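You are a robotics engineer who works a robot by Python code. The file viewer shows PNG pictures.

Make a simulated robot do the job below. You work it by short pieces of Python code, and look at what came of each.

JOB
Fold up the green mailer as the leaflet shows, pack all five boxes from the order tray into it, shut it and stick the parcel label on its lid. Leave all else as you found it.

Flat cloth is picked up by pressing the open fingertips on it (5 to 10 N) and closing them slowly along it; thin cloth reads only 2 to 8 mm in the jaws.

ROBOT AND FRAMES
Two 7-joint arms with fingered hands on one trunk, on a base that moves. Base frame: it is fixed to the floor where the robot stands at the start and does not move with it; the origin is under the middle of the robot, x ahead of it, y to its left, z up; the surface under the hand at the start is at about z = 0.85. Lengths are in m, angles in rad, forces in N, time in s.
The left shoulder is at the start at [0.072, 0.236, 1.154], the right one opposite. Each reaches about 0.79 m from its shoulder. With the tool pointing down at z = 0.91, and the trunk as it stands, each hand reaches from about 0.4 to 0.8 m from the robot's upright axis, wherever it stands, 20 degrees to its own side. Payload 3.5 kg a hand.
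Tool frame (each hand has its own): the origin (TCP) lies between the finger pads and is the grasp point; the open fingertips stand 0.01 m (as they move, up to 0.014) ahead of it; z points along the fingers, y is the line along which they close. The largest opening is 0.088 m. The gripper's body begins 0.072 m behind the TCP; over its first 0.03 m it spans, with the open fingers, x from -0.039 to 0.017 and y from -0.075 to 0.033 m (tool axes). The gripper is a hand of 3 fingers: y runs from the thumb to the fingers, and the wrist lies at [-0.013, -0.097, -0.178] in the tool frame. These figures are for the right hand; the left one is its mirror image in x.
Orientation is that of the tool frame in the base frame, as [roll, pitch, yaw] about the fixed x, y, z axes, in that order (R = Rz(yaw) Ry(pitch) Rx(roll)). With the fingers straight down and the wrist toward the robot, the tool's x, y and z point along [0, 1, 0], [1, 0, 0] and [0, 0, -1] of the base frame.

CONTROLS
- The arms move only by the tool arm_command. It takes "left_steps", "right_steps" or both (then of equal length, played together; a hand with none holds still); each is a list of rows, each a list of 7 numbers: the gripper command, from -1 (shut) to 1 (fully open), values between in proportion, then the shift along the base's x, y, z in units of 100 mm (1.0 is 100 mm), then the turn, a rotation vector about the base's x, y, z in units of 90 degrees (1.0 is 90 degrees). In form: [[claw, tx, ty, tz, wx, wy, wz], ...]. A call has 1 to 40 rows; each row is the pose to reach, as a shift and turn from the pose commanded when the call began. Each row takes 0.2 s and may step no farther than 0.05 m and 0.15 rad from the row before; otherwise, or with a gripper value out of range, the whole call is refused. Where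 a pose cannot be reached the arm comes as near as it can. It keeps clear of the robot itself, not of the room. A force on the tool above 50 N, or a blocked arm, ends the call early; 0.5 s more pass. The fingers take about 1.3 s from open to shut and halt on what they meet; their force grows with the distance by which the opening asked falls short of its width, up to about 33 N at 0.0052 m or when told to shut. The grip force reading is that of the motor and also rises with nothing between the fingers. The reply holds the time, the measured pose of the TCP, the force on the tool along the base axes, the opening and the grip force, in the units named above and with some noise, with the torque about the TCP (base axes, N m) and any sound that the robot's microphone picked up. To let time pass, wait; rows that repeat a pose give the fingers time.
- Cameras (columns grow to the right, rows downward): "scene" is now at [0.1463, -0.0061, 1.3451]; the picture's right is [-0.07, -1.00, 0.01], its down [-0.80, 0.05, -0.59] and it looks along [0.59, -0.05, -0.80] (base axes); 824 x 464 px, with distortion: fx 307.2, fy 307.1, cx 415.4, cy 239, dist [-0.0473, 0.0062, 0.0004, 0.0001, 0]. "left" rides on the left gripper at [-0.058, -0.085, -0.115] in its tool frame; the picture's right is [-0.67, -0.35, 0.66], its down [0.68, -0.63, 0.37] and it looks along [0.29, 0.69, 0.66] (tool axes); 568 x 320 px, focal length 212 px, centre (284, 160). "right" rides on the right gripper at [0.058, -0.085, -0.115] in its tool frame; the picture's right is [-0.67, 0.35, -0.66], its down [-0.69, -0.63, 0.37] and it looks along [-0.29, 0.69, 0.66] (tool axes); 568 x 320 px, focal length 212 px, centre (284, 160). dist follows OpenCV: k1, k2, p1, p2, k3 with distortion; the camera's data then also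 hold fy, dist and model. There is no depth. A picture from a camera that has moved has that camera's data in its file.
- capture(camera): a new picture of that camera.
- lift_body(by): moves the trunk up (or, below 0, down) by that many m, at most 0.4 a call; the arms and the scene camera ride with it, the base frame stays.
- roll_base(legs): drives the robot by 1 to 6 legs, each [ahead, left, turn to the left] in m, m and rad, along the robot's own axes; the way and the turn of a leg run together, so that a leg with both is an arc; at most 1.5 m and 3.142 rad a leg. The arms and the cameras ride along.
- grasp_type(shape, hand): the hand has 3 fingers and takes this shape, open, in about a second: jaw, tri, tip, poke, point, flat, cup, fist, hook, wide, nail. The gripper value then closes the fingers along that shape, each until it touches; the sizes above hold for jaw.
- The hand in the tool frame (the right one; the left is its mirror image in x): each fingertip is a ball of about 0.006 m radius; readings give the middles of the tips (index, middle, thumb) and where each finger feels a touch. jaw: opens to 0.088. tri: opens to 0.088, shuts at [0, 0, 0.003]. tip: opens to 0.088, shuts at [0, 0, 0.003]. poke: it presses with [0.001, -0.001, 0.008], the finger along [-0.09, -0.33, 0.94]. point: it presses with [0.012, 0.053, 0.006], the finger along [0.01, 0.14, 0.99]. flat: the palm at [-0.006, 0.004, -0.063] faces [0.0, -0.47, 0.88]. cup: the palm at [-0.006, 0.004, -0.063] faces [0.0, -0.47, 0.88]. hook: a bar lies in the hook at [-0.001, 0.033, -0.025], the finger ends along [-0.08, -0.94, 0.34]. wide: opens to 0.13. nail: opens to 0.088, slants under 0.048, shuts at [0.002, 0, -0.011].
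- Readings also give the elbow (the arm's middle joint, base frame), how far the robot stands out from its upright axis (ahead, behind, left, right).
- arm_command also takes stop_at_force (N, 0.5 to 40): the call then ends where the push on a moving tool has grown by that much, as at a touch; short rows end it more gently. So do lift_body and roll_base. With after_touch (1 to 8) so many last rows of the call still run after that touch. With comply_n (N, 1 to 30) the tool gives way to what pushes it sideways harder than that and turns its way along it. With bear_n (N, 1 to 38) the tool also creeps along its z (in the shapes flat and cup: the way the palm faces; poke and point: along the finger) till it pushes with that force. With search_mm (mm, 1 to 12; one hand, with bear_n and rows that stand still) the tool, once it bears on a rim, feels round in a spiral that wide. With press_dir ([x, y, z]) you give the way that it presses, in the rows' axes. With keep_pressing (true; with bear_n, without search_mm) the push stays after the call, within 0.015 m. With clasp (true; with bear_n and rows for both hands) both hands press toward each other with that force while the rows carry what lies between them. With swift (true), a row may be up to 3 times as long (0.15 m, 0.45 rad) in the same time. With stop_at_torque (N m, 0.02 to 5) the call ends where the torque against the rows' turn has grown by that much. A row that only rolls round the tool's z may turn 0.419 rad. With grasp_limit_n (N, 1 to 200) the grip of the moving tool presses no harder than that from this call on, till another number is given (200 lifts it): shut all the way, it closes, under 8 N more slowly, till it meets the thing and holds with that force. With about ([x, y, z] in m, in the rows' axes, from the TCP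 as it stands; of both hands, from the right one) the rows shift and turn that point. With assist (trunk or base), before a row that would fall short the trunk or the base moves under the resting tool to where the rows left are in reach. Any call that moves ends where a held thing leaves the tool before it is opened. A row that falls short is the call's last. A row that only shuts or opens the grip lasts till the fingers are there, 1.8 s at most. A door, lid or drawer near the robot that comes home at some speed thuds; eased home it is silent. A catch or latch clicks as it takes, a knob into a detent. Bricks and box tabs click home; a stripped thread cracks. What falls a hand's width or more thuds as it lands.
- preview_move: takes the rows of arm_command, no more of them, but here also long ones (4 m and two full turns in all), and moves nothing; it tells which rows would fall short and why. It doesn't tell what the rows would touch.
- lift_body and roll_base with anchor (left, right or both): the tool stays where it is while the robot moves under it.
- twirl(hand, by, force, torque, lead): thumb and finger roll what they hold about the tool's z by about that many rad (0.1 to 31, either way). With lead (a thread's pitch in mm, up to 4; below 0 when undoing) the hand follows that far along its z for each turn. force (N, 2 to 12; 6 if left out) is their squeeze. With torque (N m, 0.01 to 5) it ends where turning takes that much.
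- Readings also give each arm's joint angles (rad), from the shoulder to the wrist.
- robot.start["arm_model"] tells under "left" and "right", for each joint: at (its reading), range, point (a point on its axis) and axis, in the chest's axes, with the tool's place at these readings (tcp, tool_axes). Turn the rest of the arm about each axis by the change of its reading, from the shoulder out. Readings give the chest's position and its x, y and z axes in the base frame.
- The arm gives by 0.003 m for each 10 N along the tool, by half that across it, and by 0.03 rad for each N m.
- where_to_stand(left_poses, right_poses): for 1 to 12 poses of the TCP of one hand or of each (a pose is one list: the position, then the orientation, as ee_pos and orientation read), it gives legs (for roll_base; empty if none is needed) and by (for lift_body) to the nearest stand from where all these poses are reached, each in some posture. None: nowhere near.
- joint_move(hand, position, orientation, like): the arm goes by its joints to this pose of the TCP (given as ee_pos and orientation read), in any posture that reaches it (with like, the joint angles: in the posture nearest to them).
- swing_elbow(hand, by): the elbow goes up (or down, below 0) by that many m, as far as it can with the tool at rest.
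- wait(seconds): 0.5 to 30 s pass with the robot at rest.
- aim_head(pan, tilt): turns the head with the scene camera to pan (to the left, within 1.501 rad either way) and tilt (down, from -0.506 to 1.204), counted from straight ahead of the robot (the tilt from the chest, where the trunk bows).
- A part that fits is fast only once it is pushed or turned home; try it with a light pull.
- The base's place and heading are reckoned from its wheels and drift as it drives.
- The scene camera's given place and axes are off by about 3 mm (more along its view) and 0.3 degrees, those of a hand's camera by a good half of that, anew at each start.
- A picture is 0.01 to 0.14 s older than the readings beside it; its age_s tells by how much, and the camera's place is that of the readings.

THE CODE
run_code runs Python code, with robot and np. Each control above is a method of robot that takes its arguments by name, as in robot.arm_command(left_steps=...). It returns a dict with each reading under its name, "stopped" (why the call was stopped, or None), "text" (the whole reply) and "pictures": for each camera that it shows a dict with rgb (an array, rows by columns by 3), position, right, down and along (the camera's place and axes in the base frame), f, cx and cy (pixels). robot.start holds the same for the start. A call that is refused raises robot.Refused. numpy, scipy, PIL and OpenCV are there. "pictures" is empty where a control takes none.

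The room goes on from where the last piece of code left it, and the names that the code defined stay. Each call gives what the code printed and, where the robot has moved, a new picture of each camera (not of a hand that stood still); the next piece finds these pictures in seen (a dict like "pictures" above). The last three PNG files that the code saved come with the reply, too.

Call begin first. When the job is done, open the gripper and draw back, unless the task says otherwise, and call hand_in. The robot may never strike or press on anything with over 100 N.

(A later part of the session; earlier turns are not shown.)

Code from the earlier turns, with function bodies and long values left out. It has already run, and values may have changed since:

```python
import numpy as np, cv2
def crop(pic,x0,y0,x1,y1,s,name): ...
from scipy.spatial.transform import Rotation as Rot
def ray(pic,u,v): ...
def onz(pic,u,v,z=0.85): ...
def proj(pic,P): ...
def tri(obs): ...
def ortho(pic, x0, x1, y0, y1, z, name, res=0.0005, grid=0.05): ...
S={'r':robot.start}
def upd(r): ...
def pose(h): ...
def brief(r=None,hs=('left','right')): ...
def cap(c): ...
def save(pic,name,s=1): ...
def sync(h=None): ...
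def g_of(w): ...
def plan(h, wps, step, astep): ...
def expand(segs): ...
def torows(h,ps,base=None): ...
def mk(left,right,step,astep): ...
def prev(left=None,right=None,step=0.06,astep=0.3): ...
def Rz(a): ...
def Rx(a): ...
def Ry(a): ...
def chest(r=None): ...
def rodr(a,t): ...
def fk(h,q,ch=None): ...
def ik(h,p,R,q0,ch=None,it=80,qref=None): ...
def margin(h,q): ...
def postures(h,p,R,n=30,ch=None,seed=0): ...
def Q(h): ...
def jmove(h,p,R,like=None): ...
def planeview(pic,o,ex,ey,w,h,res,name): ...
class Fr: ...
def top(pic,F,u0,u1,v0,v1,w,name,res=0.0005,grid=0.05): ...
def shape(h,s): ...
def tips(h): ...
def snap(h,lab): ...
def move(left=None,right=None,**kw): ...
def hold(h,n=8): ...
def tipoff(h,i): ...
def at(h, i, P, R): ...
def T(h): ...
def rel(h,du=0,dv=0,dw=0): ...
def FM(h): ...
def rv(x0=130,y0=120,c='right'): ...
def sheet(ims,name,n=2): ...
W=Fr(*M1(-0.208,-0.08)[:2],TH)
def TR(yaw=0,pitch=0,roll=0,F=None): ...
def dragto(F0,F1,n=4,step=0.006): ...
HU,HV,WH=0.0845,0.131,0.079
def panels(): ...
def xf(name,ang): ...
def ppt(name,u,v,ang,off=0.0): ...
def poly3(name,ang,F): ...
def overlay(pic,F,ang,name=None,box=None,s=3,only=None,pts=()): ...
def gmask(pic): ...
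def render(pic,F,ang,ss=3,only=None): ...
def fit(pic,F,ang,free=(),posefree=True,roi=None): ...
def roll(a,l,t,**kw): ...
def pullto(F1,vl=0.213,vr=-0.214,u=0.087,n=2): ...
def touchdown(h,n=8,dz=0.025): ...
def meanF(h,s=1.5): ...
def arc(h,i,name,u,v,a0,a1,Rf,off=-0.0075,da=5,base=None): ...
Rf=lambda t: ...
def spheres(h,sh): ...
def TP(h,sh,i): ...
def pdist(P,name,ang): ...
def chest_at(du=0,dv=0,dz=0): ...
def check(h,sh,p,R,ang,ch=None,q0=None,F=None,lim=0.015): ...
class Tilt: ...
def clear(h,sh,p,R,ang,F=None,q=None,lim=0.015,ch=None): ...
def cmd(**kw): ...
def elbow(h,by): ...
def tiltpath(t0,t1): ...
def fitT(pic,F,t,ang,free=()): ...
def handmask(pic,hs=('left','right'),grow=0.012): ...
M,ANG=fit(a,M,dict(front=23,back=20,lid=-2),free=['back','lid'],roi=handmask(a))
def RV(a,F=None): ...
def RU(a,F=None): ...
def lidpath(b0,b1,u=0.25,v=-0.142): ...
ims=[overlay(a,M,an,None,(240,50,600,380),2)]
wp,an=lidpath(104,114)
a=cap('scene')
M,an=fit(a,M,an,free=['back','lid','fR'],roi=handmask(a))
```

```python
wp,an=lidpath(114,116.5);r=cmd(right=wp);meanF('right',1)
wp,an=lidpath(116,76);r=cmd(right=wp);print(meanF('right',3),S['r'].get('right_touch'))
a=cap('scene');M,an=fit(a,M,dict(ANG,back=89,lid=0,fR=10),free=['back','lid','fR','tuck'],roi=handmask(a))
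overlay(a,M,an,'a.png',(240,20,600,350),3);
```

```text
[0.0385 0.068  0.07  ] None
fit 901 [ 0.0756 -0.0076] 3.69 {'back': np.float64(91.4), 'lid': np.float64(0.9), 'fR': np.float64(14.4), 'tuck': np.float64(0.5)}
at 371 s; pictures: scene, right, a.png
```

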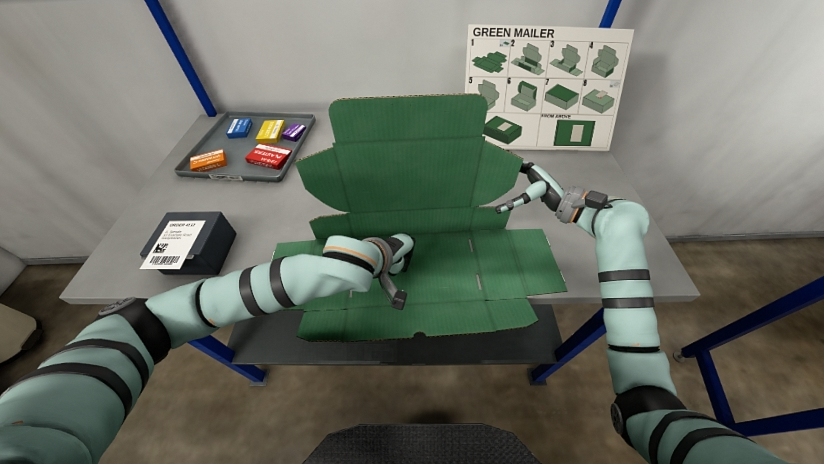

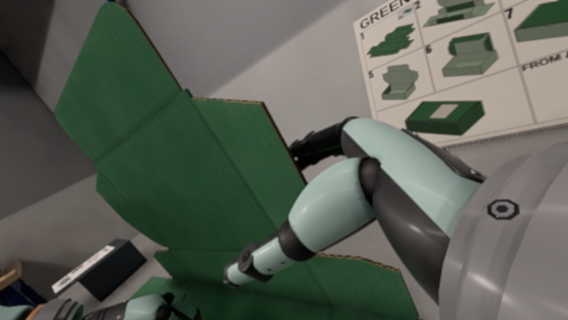

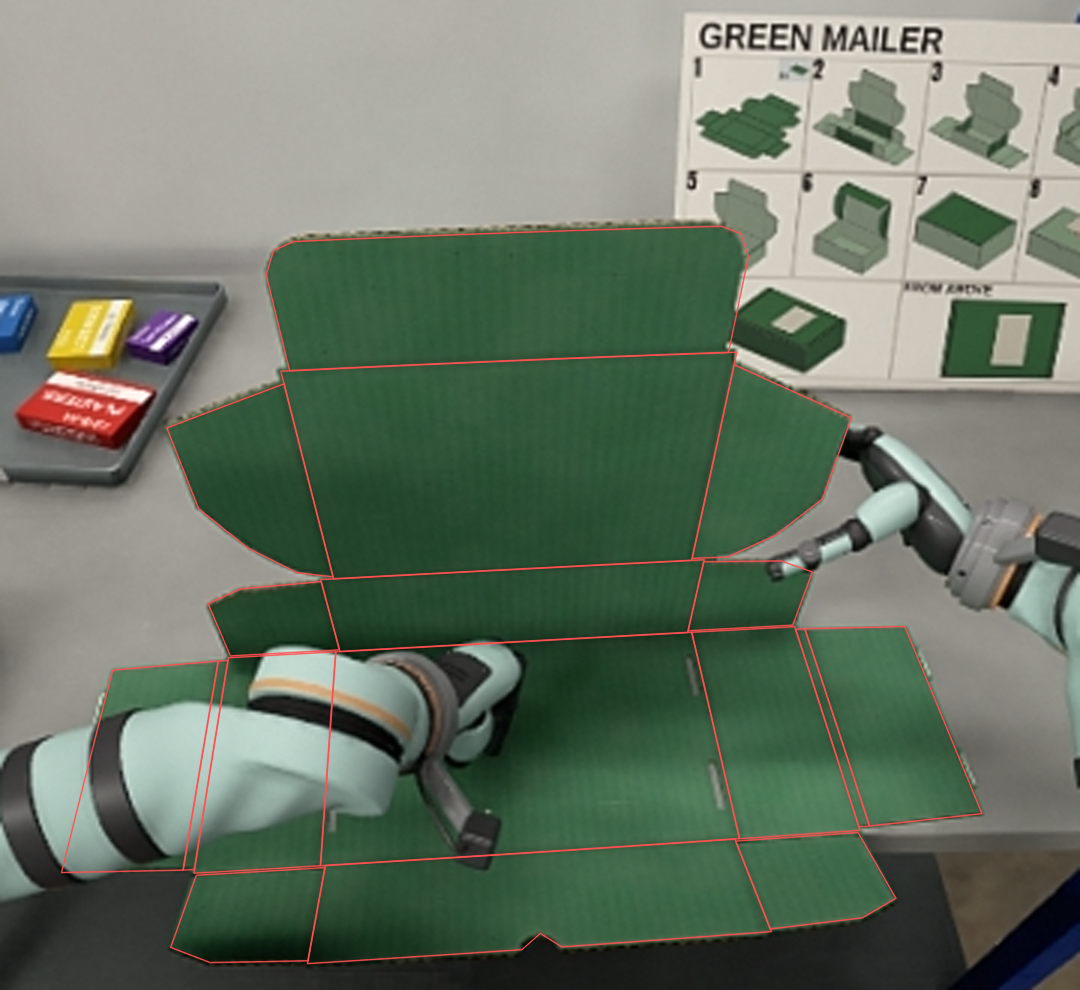

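```python
ANG=an
cmd(right=[(rel('right',0.0,-0.09,0),None),(W(0.05,-0.36,0.18),TR(20,20,20))],left=[(rel('left',0,0,0.04),None),(M(-0.06,0.12,0.12),TR(-40,0))])
roll(-0.11,0,0)
shape('right','nail');cmd(right=[(None,None,g_of(0.04))])
elbow('right',0.12)
a=cap('scene');M,ANG=fit(a,M,ANG,free=['back','front'],roi=handmask(a))
overlay(a,M,ANG,'a.png',(240,20,600,350),3)
RL=TR(-50,0)
for t in(23,60,90,116):
    an=dict(ANG,front=t);R=TR(20,25-min(t-23,50)/50*10)
    check('right','nail',M(*ppt('front',-HU-0.068,-0.05,an,-0.0075))-R.apply(TP('right','nail',2)),R,an)
check('left','poke',M(-0.01,0.035,0.01),RL,an)
```

```text
base [-0.498  -0.0031] -0.3 None
right elbow [-0.462  -0.5397  0.2499] [-0.115  1.307  0.333  2.07   1.874 -0.895  0.367] None
fit 1025 [ 0.075  -0.0066] 3.85 {'back': np.float64(90.8), 'front': np.float64(25.3)}
right e 0.000 m 0.39 [ 0.41  0.47 -0.74  2.12  0.24 -1.29  1.11] {'thumb-front': 0}
right e 0.000 m 0.43 [ 0.69  0.58 -0.81  2.08  0.6  -1.51  1.3 ] {'thumb-front': -1}
right e 0.000 m 0.55 [ 0.83  0.59 -0.82  1.96  0.73 -1.49  1.3 ] {'thumb-front': 0}
right e 0.000 m 0.68 [ 0.87  0.57 -0.82  1.84  0.72 -1.4   1.23] {'thumb-front': -1}
left e 0.000 m 0.97 [ 1.07  0.57 -0.95  1.4   1.36 -1.11  0.35] {'index-floor': -2, 'thumb-front': 8, 'index-table': 1}
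at 382 s; pictures: scene, right, left, a.png
```

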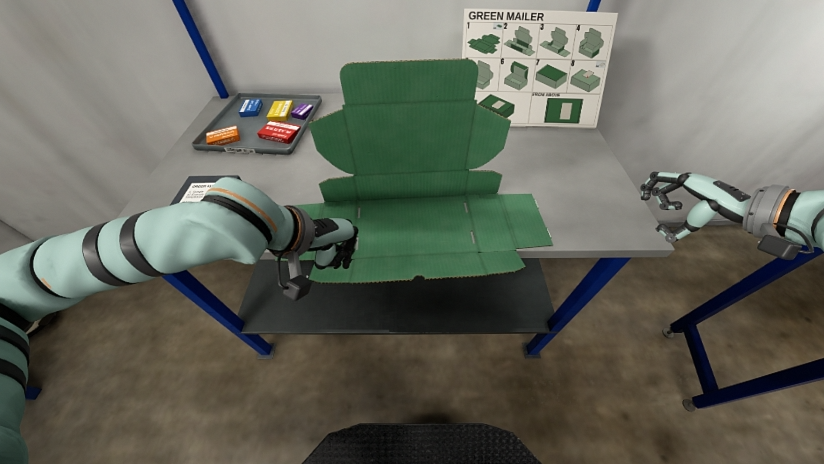

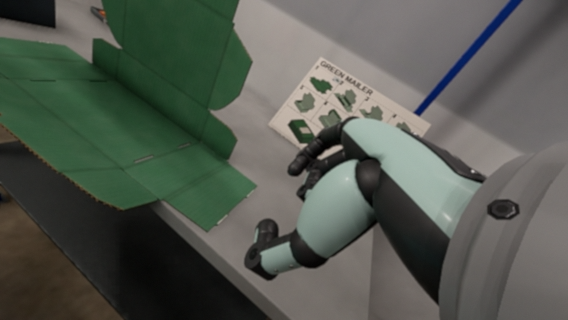

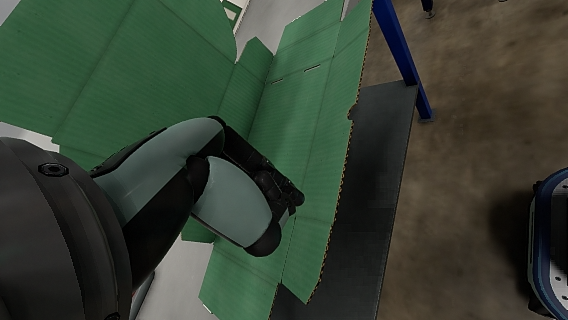

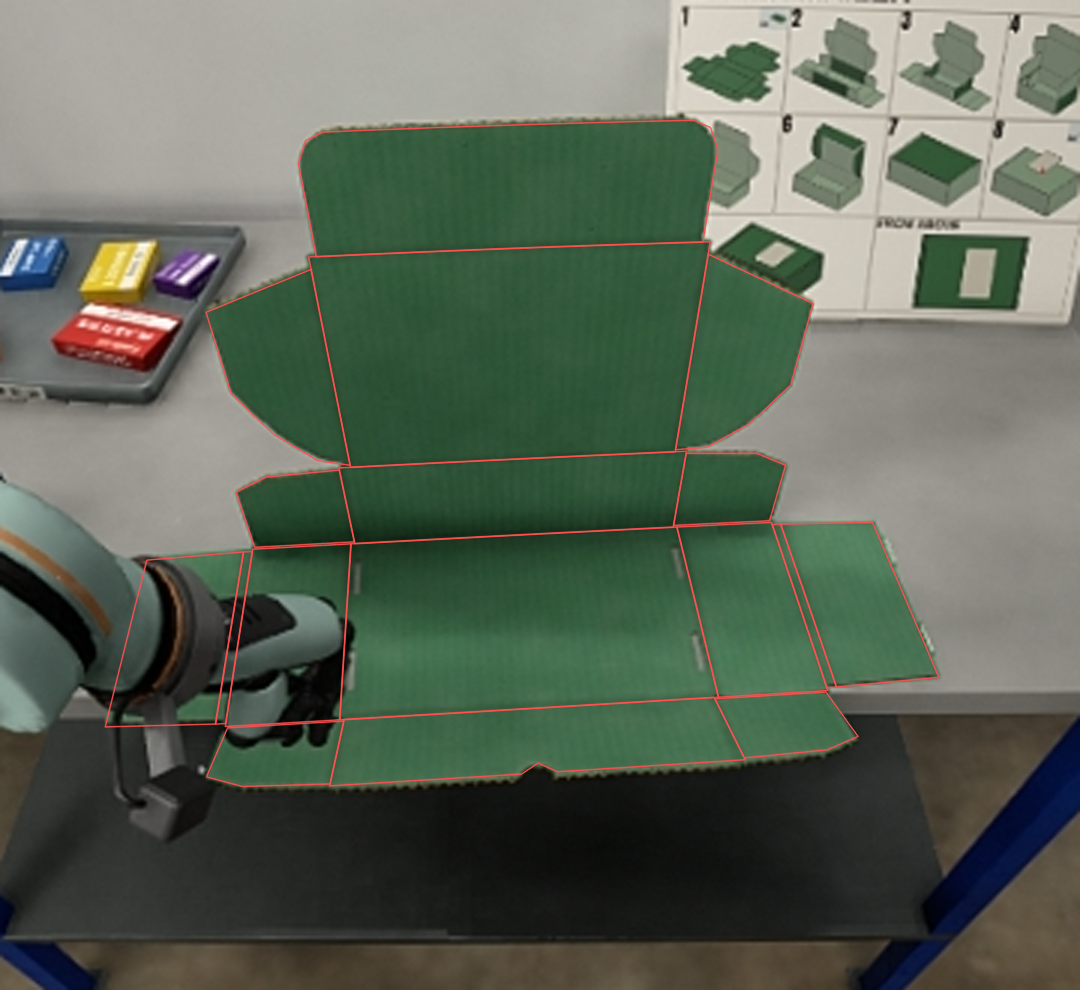

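```python
cmd(left=[(M(-0.003,0.04,0.06),RL),(M(-0.003,0.04,0.018),RL)])
touchdown('left',16)
Rf=lambda t: TR(20,25-min(t-23,50)/50*10)
R=Rf(23)
P=M(*ppt('front',-HU-0.068,-0.045,ANG,-0.014));P2=M(*ppt('front',-HU-0.098,-0.045,ANG,-0.014))
tg=[(at('right',2,P2+W.R.apply([0,-0.1,0.06]),R),R),(at('right',2,P2+[0,0,0.03],R),R),(at('right',2,P2,R),R),(at('right',2,P,R),R)]
t=prev(right=tg)
if 'every row' in t:
    cmd(right=tg);print(T('right')[2],meanF('right'),Q('right'),W.inv(S['r']['right_elbow']))
    ims=[]
    for a0,a1 in((20,55),(55,85)):
        r=cmd(right=arc('right',2,'front',-HU-0.068,-0.045,a0,a1,Rf,da=3));print(a1,meanF('right'),FM('left'),T('right')[2],S['r'].get('right_touch'),r['stopped'])
        a=cap('scene');M,ANG=fit(a,M,dict(ANG,front=a1),free=[],roi=handmask(a));ims.append(overlay(a,M,ANG,None,(240,50,600,330),2))
    sheet(ims,'a.png')
```

```text
left down [0.0078 0.049  0.0441] [ 2.3912  0.7647 14.03  ] [ 1.066  0.581 -0.939  1.398  1.37  -1.108  0.332]
every row is in reach
right fingertips at the last pose, as now bent (base frame): [[0.323, -0.301, 0.888], [0.286, -0.313, 0.902], [0.275, -0.306, 0.866]]
[-0.1529 -0.0442  0.0182] [ 0.0145 -0.0787 -0.12  ] [ 0.391  0.445 -0.742  2.117  0.222 -1.299  1.1  ] [-0.3401 -0.3498  0.0604]
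55 [-2.5489 -1.5664 -2.89  ] [-1.8744  3.1735 17.5   ] [-0.1343 -0.0422  0.0496] [None, None, [0.0035, -0.0225, -0.0137]] None
fit 920 [ 0.0781 -0.0075] 4.66 {}
85 [-3.2997  0.0804 -2.04  ] [ 3.6918 -0.4197 15.39  ] [-0.0996 -0.0446  0.0683] [None, None, [0.0033, -0.0226, -0.009]] None
fit 990 [ 0.0865 -0.0094] 6.24 {}
at 400 s; pictures: scene, right, left, a.png
```

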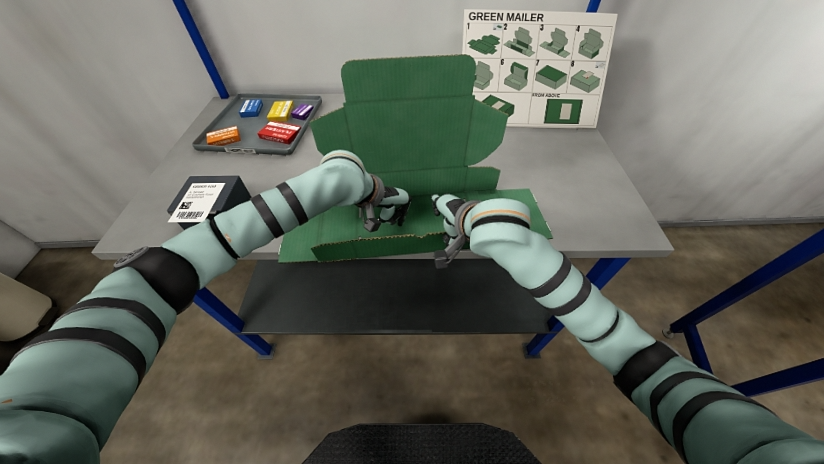

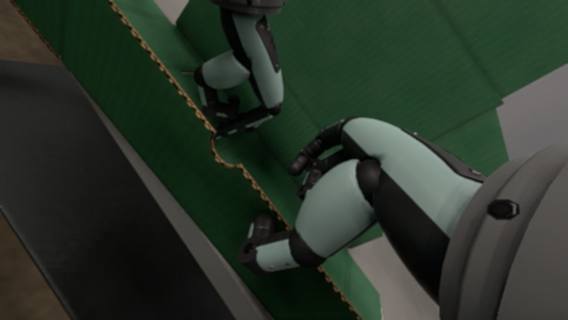

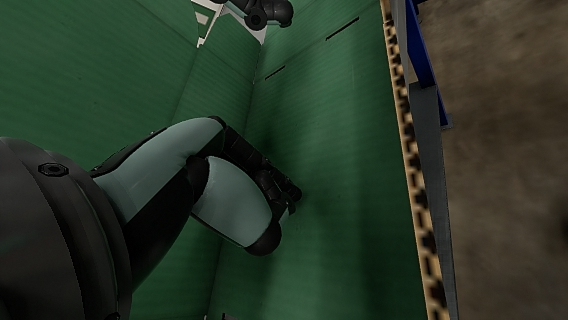

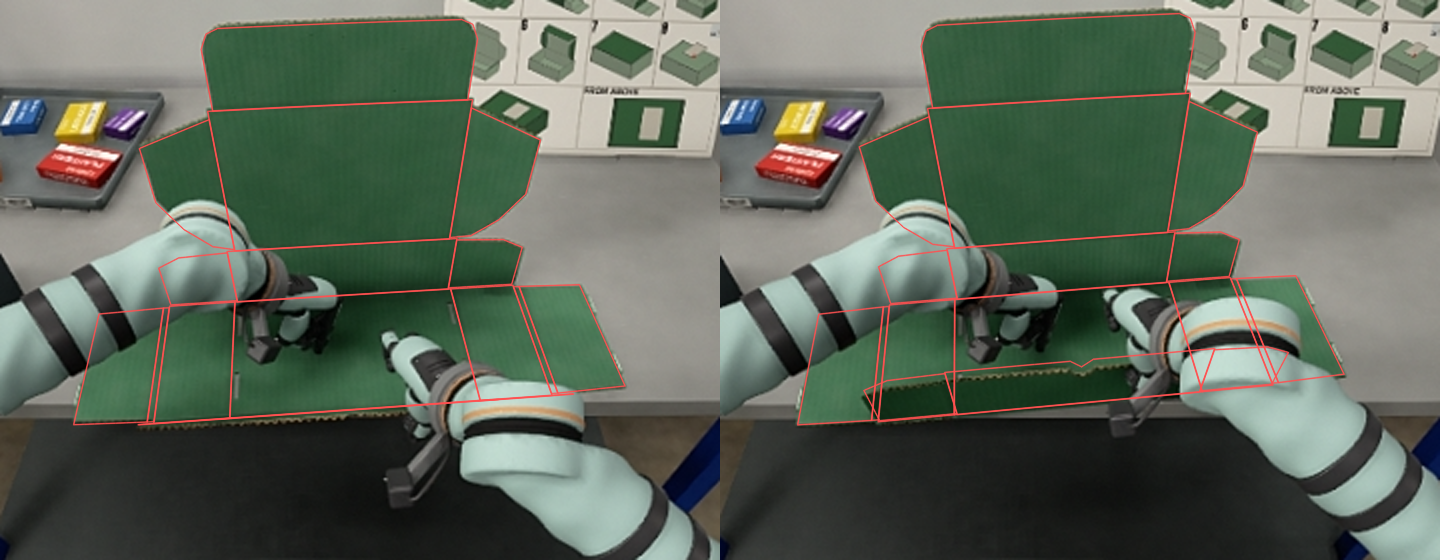

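```python
cmd(right=arc('right',2,'front',-HU-0.068,-0.035,76,45,Rf,da=4))
cmd(left=[(rel('left',0,0,0.012),None),(M(0.022,0.035,0.018),RL)])
touchdown('left',18)
a=cap('scene');M,ANG=fit(a,M,dict(ANG,front=52),free=[],roi=handmask(a))
print(clear('left','poke',*pose('left'),dict(ANG,front=118),M,Q('left'),0.02))
r=cmd(right=arc('right',2,'front',-HU-0.068,-0.035,45,112,Rf,da=5))
a=cap('scene');tp=tips('right')[2];print(FM('right'),FM('left'))
cmd(right=arc('right',2,'front',-HU-0.068,-0.035,112,70,Rf,da=6))
M,ANG=fit(a,M,dict(ANG,front=105),free=[],roi=handmask(a))
def wallang(P):
    u,v,w=M.inv(P);u+=HU;w-=0.001;return 180-np.degrees(np.arctan2(w,u))+np.degrees(np.arcsin(0.0075/np.hypot(u,w)))
print('reached',wallang(tp))
ims=[overlay(a,M,dict(ANG,front=wallang(tp)),None,(270,130,570,300),2.4)]
a=cap('scene');M,ANG=fit(a,M,dict(ANG,front=80),free=[],roi=handmask(a))
ims.append(overlay(a,M,ANG,None,(270,130,570,300),2.4));sheet(ims,'a.png')
```

```text
left down [0.0077 0.05   0.0452] [ 3.2565 -0.2479 15.1   ] [ 1.134  0.49  -0.922  1.171  1.431 -1.082  0.176]
fit 899 [ 0.0871 -0.0085] 5.86 {}
{'index-floor': -2, 'thumb-floor': 18, 'index-table': 1}
[-5.0497 -2.7677 -0.3   ] [ 0.8622  3.0588 19.6   ]
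fit 2407 [ 0.0873 -0.0097] 6.6 {}
reached 111.47140823477011
fit 1129 [ 0.0873 -0.0101] 6.5 {}
at 412 s; pictures: scene, right, left, a.png
```

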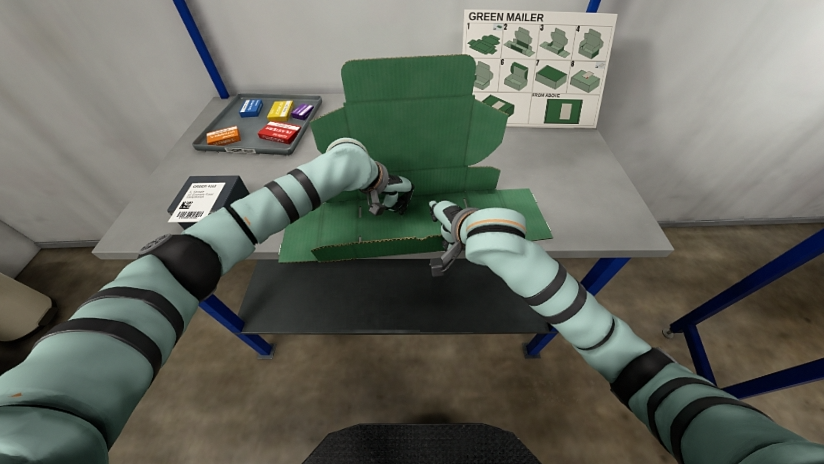

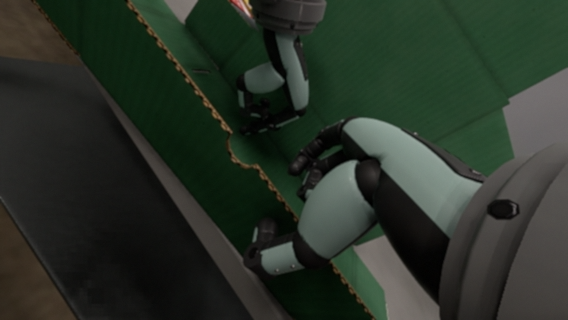

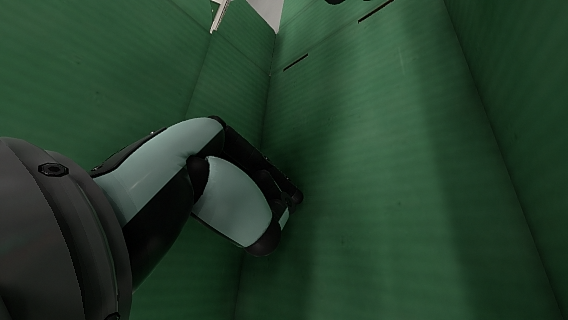

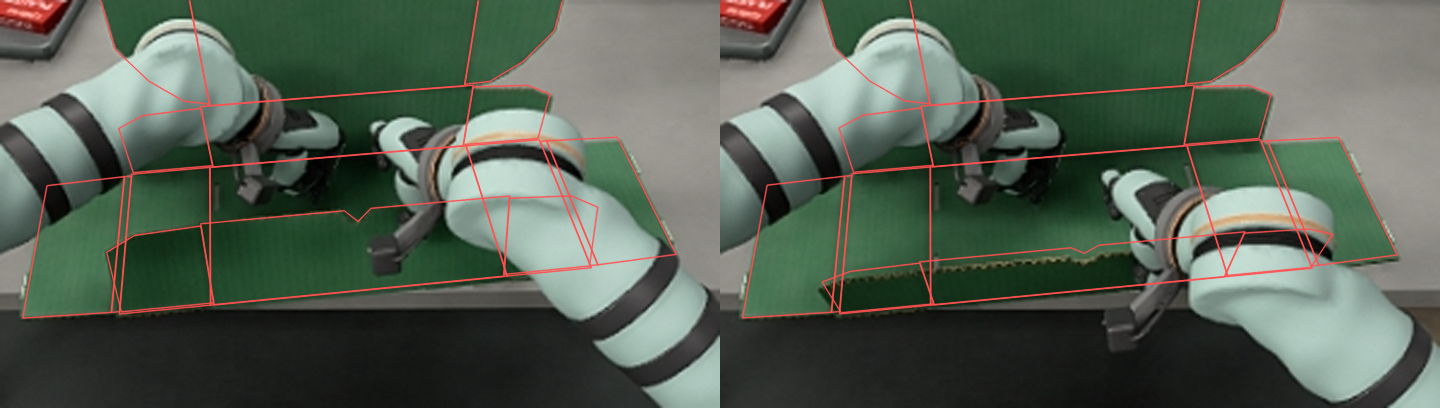

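```python
r=cmd(right=arc('right',2,'front',-HU-0.068,-0.03,70,113,Rf,da=5))
for i in range(5): print(meanF('right',1.0),S['r']['time_s'])
a=cap('scene');tp=tips('right')[2]
cmd(right=arc('right',2,'front',-HU-0.068,-0.03,113,72,Rf,da=6))
M,ANG=fit(a,M,dict(ANG,front=108),free=[],roi=handmask(a));print('reached',wallang(tp))
ims=[overlay(a,M,dict(ANG,front=wallang(tp)),None,(270,130,570,300),2.4)]
a=cap('scene');M,ANG=fit(a,M,dict(ANG,front=86),free=[],roi=handmask(a))
ims.append(overlay(a,M,ANG,None,(270,130,570,300),2.4));sheet(ims,'a.png')
```

```text
[-3.145   0.0456  0.89  ] 415.7
[-2.3082  0.6441  2.11  ] 416.7
[-2.0663  0.6468  2.35  ] 417.7
[-1.1359 -0.0337  3.09  ] 418.7
[-1.3372 -0.7778  3.16  ] 419.7
fit 2021 [ 0.0867 -0.0095] 6.72 {}
reached 113.06043113021099
fit 1027 [ 0.087  -0.0094] 6.24 {}
at 421 s; pictures: scene, right, left, a.png
```

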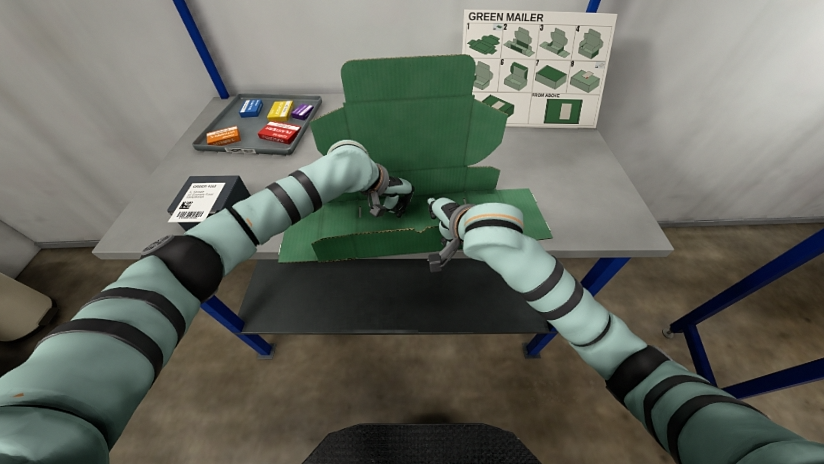

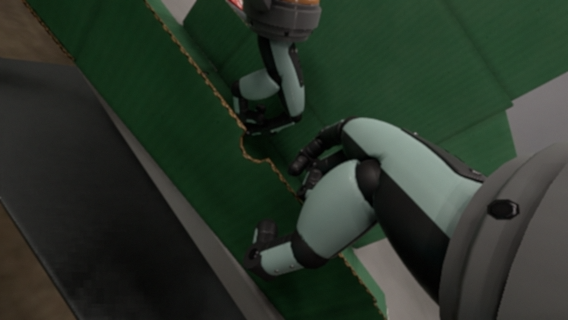

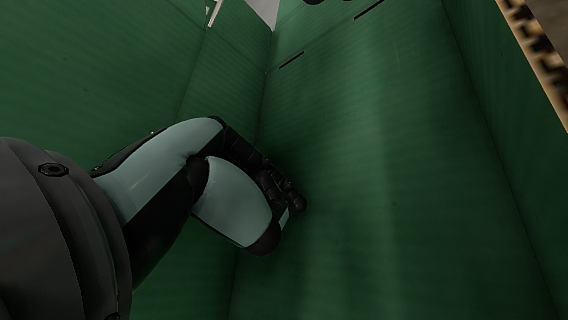

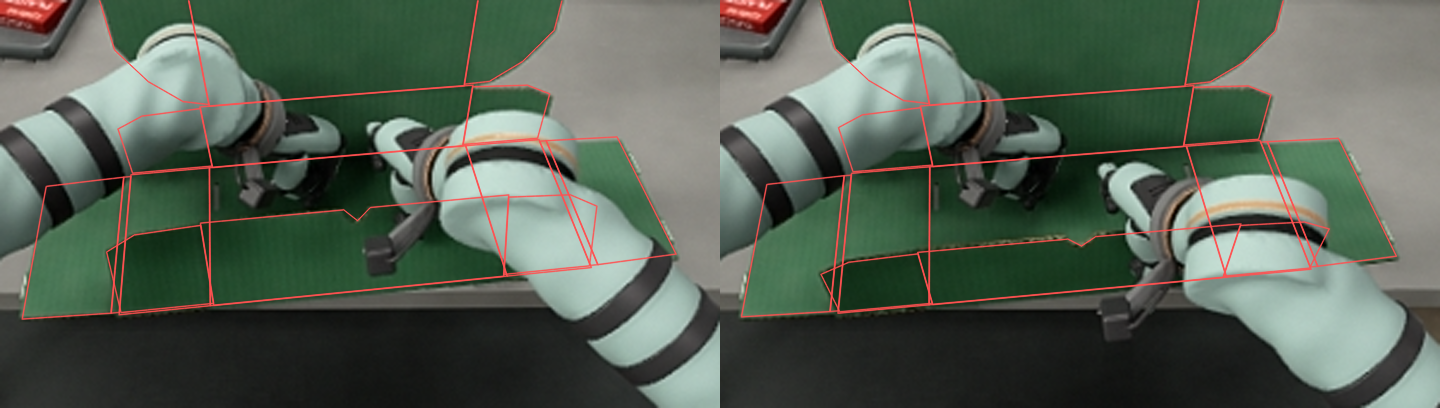

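```python
ANG['front']=87
cmd(right=[(rel('right',-0.03,-0.01,0.0),None),(rel('right',-0.04,-0.03,0.07),None),(M(-0.05,-0.33,0.16),TR(10,0,35,M))])
shape('right','point')
a=cap('scene');M,ANG=fit(a,M,ANG,free=['back'],roi=handmask(a))
overlay(a,M,ANG,'a.png',(240,20,600,350),3)
def mirR(R,F=None):
    F=F or M;A=(F.R.inv()*R).as_matrix();return F.R*Rot.from_matrix(np.diag([1,-1,1])@A@np.diag([-1,1,1]))
def sideR(h,R): return R if h=='right' else mirR(R)
def sg(h): return -1 if h=='right' else 1
def nm(h,b): return b+('R' if h=='right' else 'L')
def bear_pose(h,e,r=0.064,hh=0.04,off=-0.0075):
    an=dict(ANG);an[nm(h,'be')]=e
    R=sideR(h,RV(12)*TR(0+e*0.1,0,55,M))
    P=M(*ppt(nm(h,'be'),HU+hh,sg(h)*(0.128+r),an,off))
    return P-R.apply(TP(h,'point',0)),R,an
q=Q('right')
for e in(0,30,60,90,115):
    p,R,an=bear_pose('right',e);q=check('right','point',p,R,an,q0=q)
p,R,an=bear_pose('right',0,r=0.11,off=-0.016);check('right','point',p,R,an);
p,R,an=bear_pose('right',0,off=-0.016);check('right','point',p,R,an);
```

```text
fit 1093 [ 0.0842 -0.0094] 6.15 {'back': np.float64(89.7)}
right e 0.000 m 0.71 [ 0.95  0.42  0.07  0.75  1.64 -1.47  0.52] {'index-beR': -3, 'thumb-beR': 6}
right e 0.000 m 0.83 [ 0.82  0.43  0.07  0.96  1.7  -1.56  0.62] {'index-beR': -1, 'thumb-beR': 3}
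right e 0.000 m 0.82 [ 0.74  0.42  0.06  1.11  1.74 -1.61  0.69] {'index-beR': -1, 'thumb-beR': 10}
right e 0.000 m 0.78 [ 0.72  0.38  0.03  1.18  1.74 -1.63  0.72] {'index-beR': 0}
right e 0.000 m 0.75 [ 0.75  0.35  0.    1.14  1.74 -1.63  0.7 ] {'index-beR': -1}
right e 0.000 m 0.24 [ 1.15  0.49  0.12  0.28  1.69 -1.47  0.24] {}
right e 0.000 m 0.61 [ 1.    0.41  0.07  0.65  1.64 -1.45  0.47] {'index-beR': 5, 'thumb-beR': -3}
at 426 s; pictures: scene, right, a.png
```

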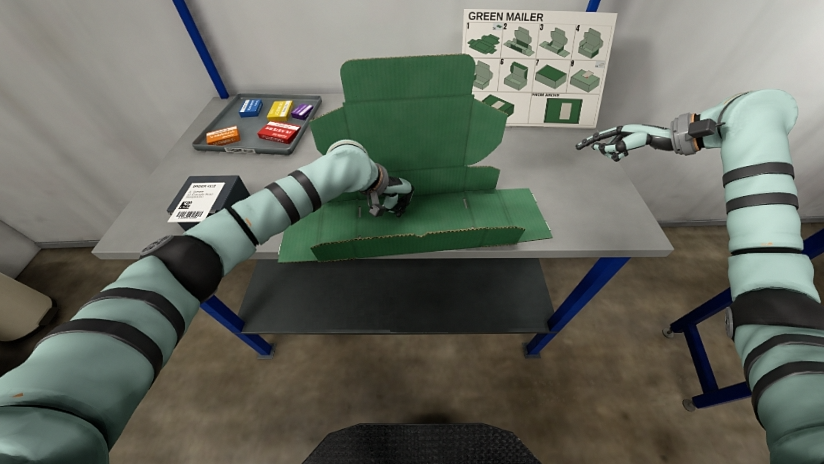

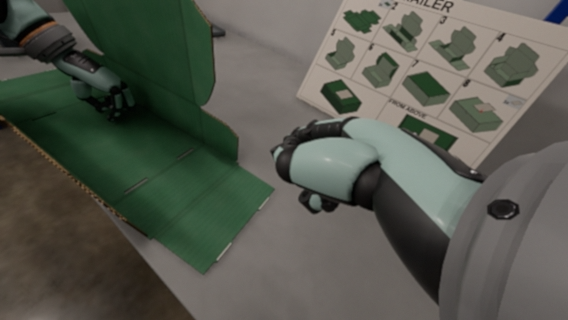

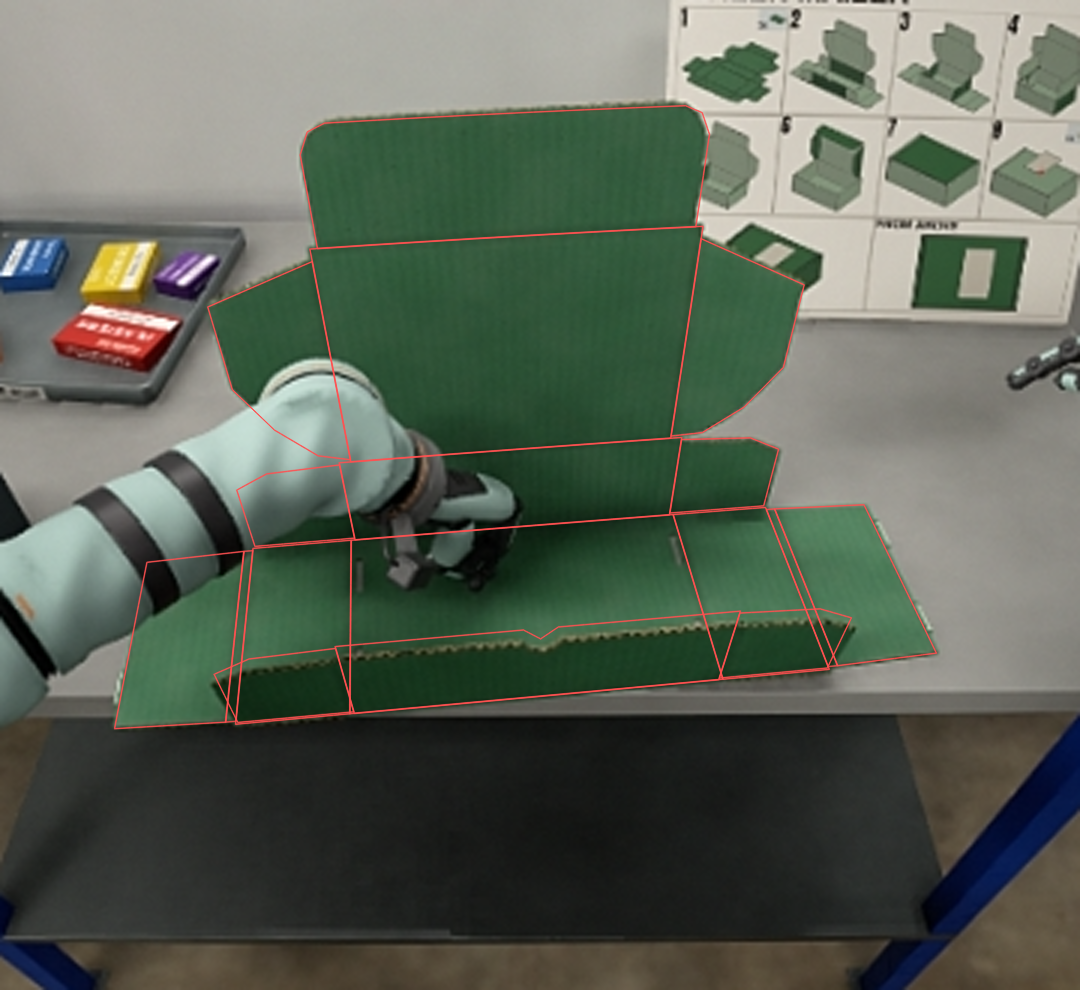

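```python
ANG['front']=82
R=TR(25,25)
def fw(t,r=0.066,v=-0.05,off=-0.008): return (at('right',0,M(*ppt('front',-HU-r,v,dict(ANG,front=t),off)),R),R)
for t in(70,119): check('right','point',*fw(t),dict(ANG,front=max(t,82)),q0=[0.8,0.6,-0.8,1.9,0.7,-1.4,1.2])
p,_=fw(70)
tg=[(p+W.R.apply([-0.02,-0.1,0.09]),R),(p+W.R.apply([-0.01,0,0.03]),R),(p,R)]
t=prev(right=tg)
if 'every row' in t:
    cmd(right=tg)
    cmd(right=[fw(t) for t in np.linspace(75,119,10)]);print(meanF('right',3))
    a=cap('scene');tp=tips('right')[0]
    cmd(right=[fw(t) for t in np.linspace(113,70,8)]+[(p+W.R.apply([-0.02,-0.04,0.07]),R),(M(-0.05,-0.33,0.16),TR(10,0,35,M))])
    M,ANG=fit(a,M,dict(ANG,front=116),free=[],roi=handmask(a));print('reached',wallang(tp))
    ims=[overlay(a,M,dict(ANG,front=wallang(tp)),None,(270,130,570,300),2.4)]
    meanF('right',4)
    a=cap('scene');M,ANG=fit(a,M,dict(ANG,front=88),free=[],roi=handmask(a))
    ims.append(overlay(a,M,ANG,None,(270,130,570,300),2.4));sheet(ims,'a.png')
```

```text
right e 0.000 m 0.25 [ 0.46  0.8  -0.81  2.26  0.33 -1.17  1.23] {'index-front': 15}
right e 0.000 m 0.43 [ 0.58  0.75 -0.8   2.08  0.41 -1.09  1.15] {'index-front': 0}
every row is in reach
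right fingertips at the last pose, as now bent (base frame): [[0.321, -0.327, 0.909], [0.252, -0.362, 0.922], [0.286, -0.33, 0.916]]
[-3.0545  0.7361 -0.27  ]
fit 2059 [ 0.0893 -0.0123] 6.66 {}
reached 115.60528277893862
fit 993 [ 0.0887 -0.0122] 6.37 {}
at 444 s; pictures: scene, right, a.png
```

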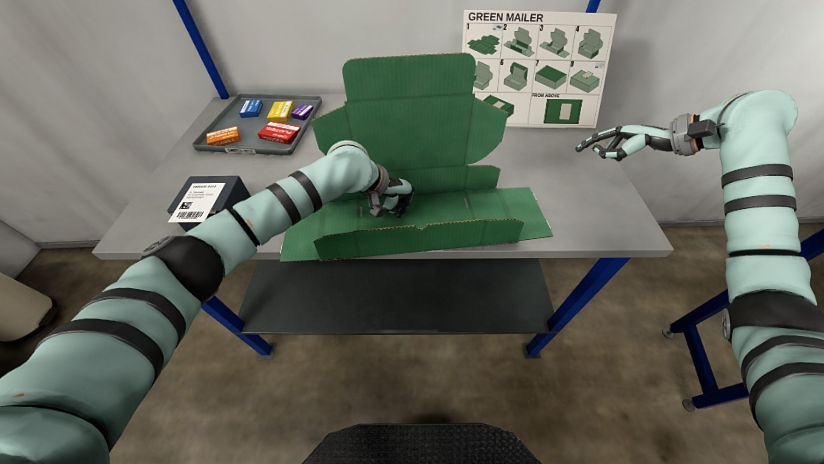

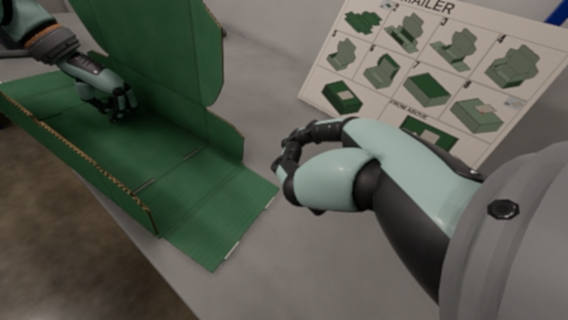

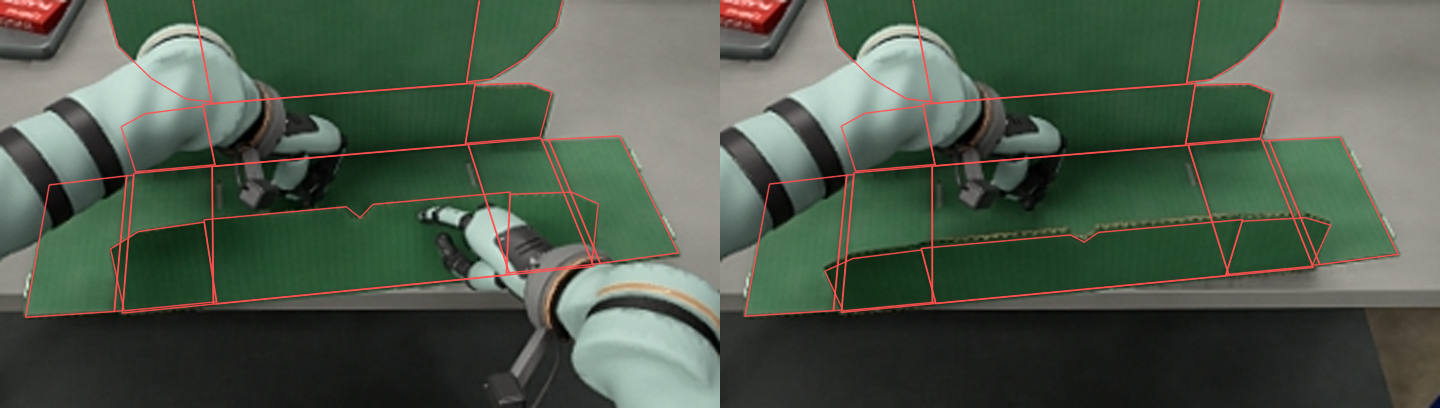

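```python
ANG['front']=90
def bear_pose(h,e,r=0.064,hh=0.04,off=-0.0075):
    an=dict(ANG);an[nm(h,'be')]=e
    R=sideR(h,RV(10)*TR(-12+e*0.2,0,55,M))
    P=M(*ppt(nm(h,'be'),HU+hh,sg(h)*(0.128+r),an,off))
    return at(h,0,P,R),R,an
p,R,an=bear_pose('right',0,r=0.10,off=-0.013);check('right','point',p,R,an)
cmd(right=[(p+M.R.apply([-0.02,-0.03,0.05]),R),(p,R)])
a=cap('scene');rp=cap('right')
print(T('right'),S['r']['right_fingertips'])
i1=overlay(a,M,ANG,None,(450,140,590,240),5,pts=list(tips('right')))
i2=overlay(rp,M,ANG,None,(120,40,400,240),2.5,pts=list(tips('right')))
sheet([i1,i2],'a.png')
```

```text
right e 0.000 m 0.81 [ 0.85  0.4   0.13  0.91  1.44 -1.32  0.63] {}
[[ 0.0984 -0.2282  0.0416]
 [ 0.0332 -0.2675  0.0644]
 [ 0.0719 -0.2398  0.0606]] [[0.0128, 0.0528, 0.0003], [-0.0081, -0.006, -0.0489], [0.0144, 0.0264, -0.022]]
at 446 s; pictures: scene, right, a.png
```

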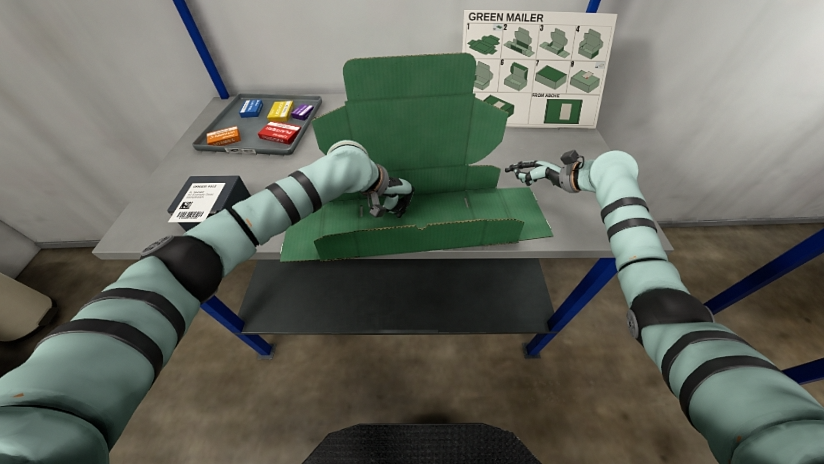

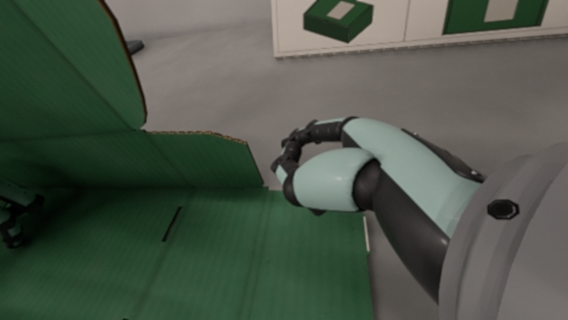

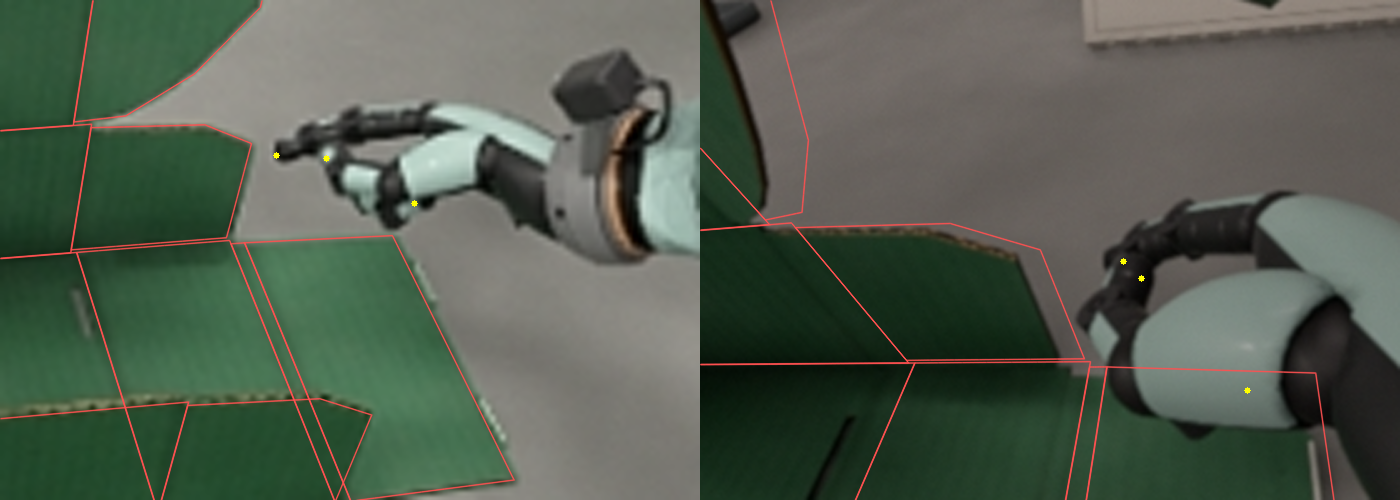

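```python
OFF={'right':W.R.apply([0,-0.007,0]),'left':np.zeros(3)}
def at(h,i,P,R): return np.array(P)-R.apply(tipoff(h,i))-OFF[h]
def tips(h):
    p,R=pose(h);return p+R.apply(np.array(S['r'][h+'_fingertips']))+OFF[h]
def fold_back_ear(h,emax,dwell=3):
    cmd(**{h:[bear_pose(h,0,r=0.068,off=-0.012)[:2]]},step=0.008);print('in',FM(h),S['r'].get(h+'_touch'))
    cmd(**{h:[bear_pose(h,e,r=0.068-min(e,60)/60*0.004)[:2] for e in np.linspace(0,60,13)]});print('60',FM(h),S['r'].get(h+'_touch'))
    ims=[cap(h)['rgb']]
    cmd(**{h:[bear_pose(h,e)[:2] for e in np.linspace(65,emax,11)]});print(meanF(h,dwell),S['r'].get(h+'_touch'))
    a=cap('scene');ims.append(cap(h)['rgb'])
    cmd(**{h:[bear_pose(h,e)[:2] for e in np.linspace(emax-6,68,8)]})
    return a,ims
a,ims=fold_back_ear('right',116)
sheet(ims,'b.png')
i1=overlay(a,M,dict(ANG,beR=116),None,(400,130,570,260),4)
meanF('right',2);a=cap('scene')
i2=overlay(a,M,dict(ANG,beR=90),None,(400,130,570,260),4)
sheet([i1,i2],'a.png')
```

```text
in [-1.0043 -0.0383  1.1   ] None
60 [-0.1294 -0.5227 -0.3   ] [[0.0134, 0.0501, 0.0044], None, None]
[-0.5147 -0.6569  0.13  ] [[0.0155, 0.057, 0.004], None, None]
at 461 s; pictures: scene, right, b.png, a.png
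```

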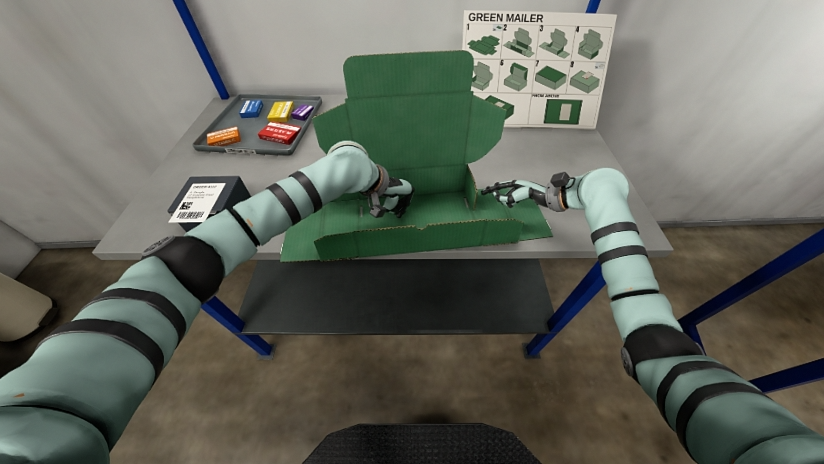

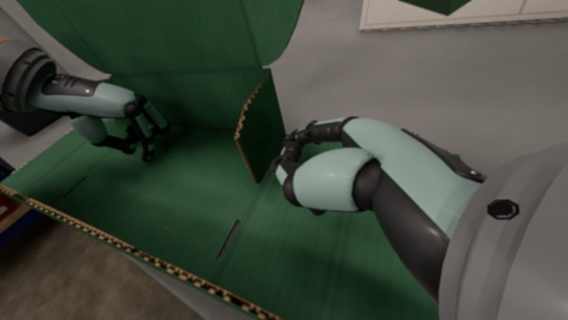

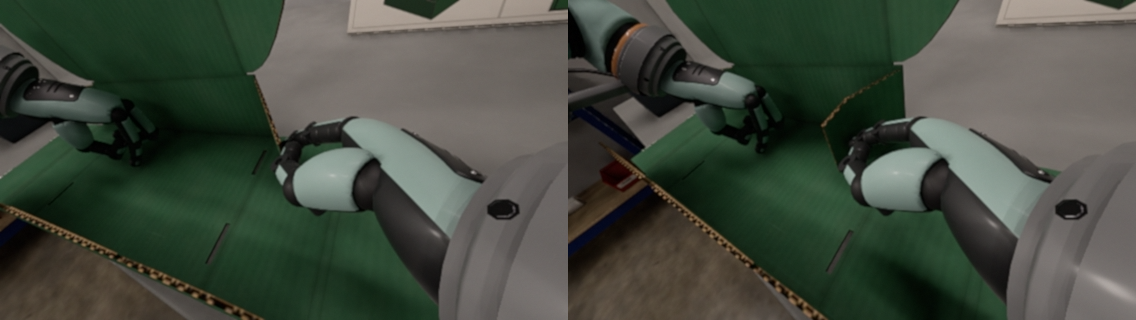

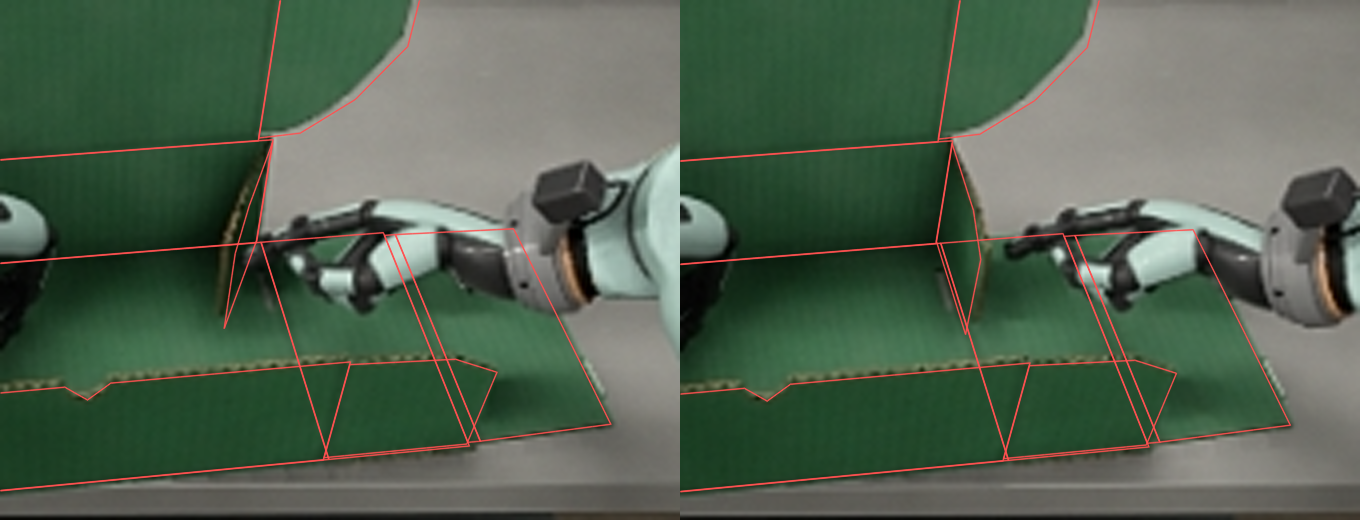

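```python
ANG['beR']=86
def fear_pose(h,e,r=0.064,hh=0.042,off=-0.008):
    an=dict(ANG);an[nm(h,'fe')]=e
    R=sideR(h,TR(15+max(e,0)*0.5,22,0,M))
    P=M(*ppt(nm(h,'fe'),-HU-hh,sg(h)*(0.128+r),an,off))
    return at(h,0,P,R),R,an
q=np.array([0.8,0.8,-0.8,1.9,0.7,-1.2,1.0])
for e in(0,30,60,90,120):
    p,R,an=fear_pose('right',e);q=check('right','point',p,R,an,q0=q)
p,R,an=fear_pose('right',0,off=-0.025)
tg=[(rel('right',0,-0.03,0.0),None),(rel('right',0,-0.07,0.08),None),(p+M.R.apply([-0.01,-0.03,0.09]),R),(p,R)]
t=prev(right=tg+[fear_pose('right',e)[:2] for e in(0,40,80,120)])
```

```text
right e 0.000 m 0.41 [ 0.37  1.11 -0.63  2.1   0.5  -0.77  1.06] {'index-feR': -2}
right e 0.000 m 0.66 [ 0.75  1.25 -1.03  1.85  0.83 -0.29  0.61] {'index-feR': -5}
right e 0.000 m 0.49 [ 1.54  1.13 -2.08  1.55  0.88  0.39  0.51] {'index-feR': -7}
right e 0.000 m 0.28 [ 1.64  0.89 -2.29  1.25  0.56  0.79  0.67] {'index-feR': -7}
right e 0.000 m 0.23 [ 1.62  0.71 -2.34  0.96  0.32  1.14  0.67] {'index-feR': -6, 'thumb-feR': 14, 'middle-beR': 10}
every row is in reach
right fingertips at the last pose, as now bent (base frame): [[0.407, -0.39, 0.893], [0.397, -0.465, 0.916], [0.392, -0.419, 0.903]]
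at 461 s; pictures: scene
```

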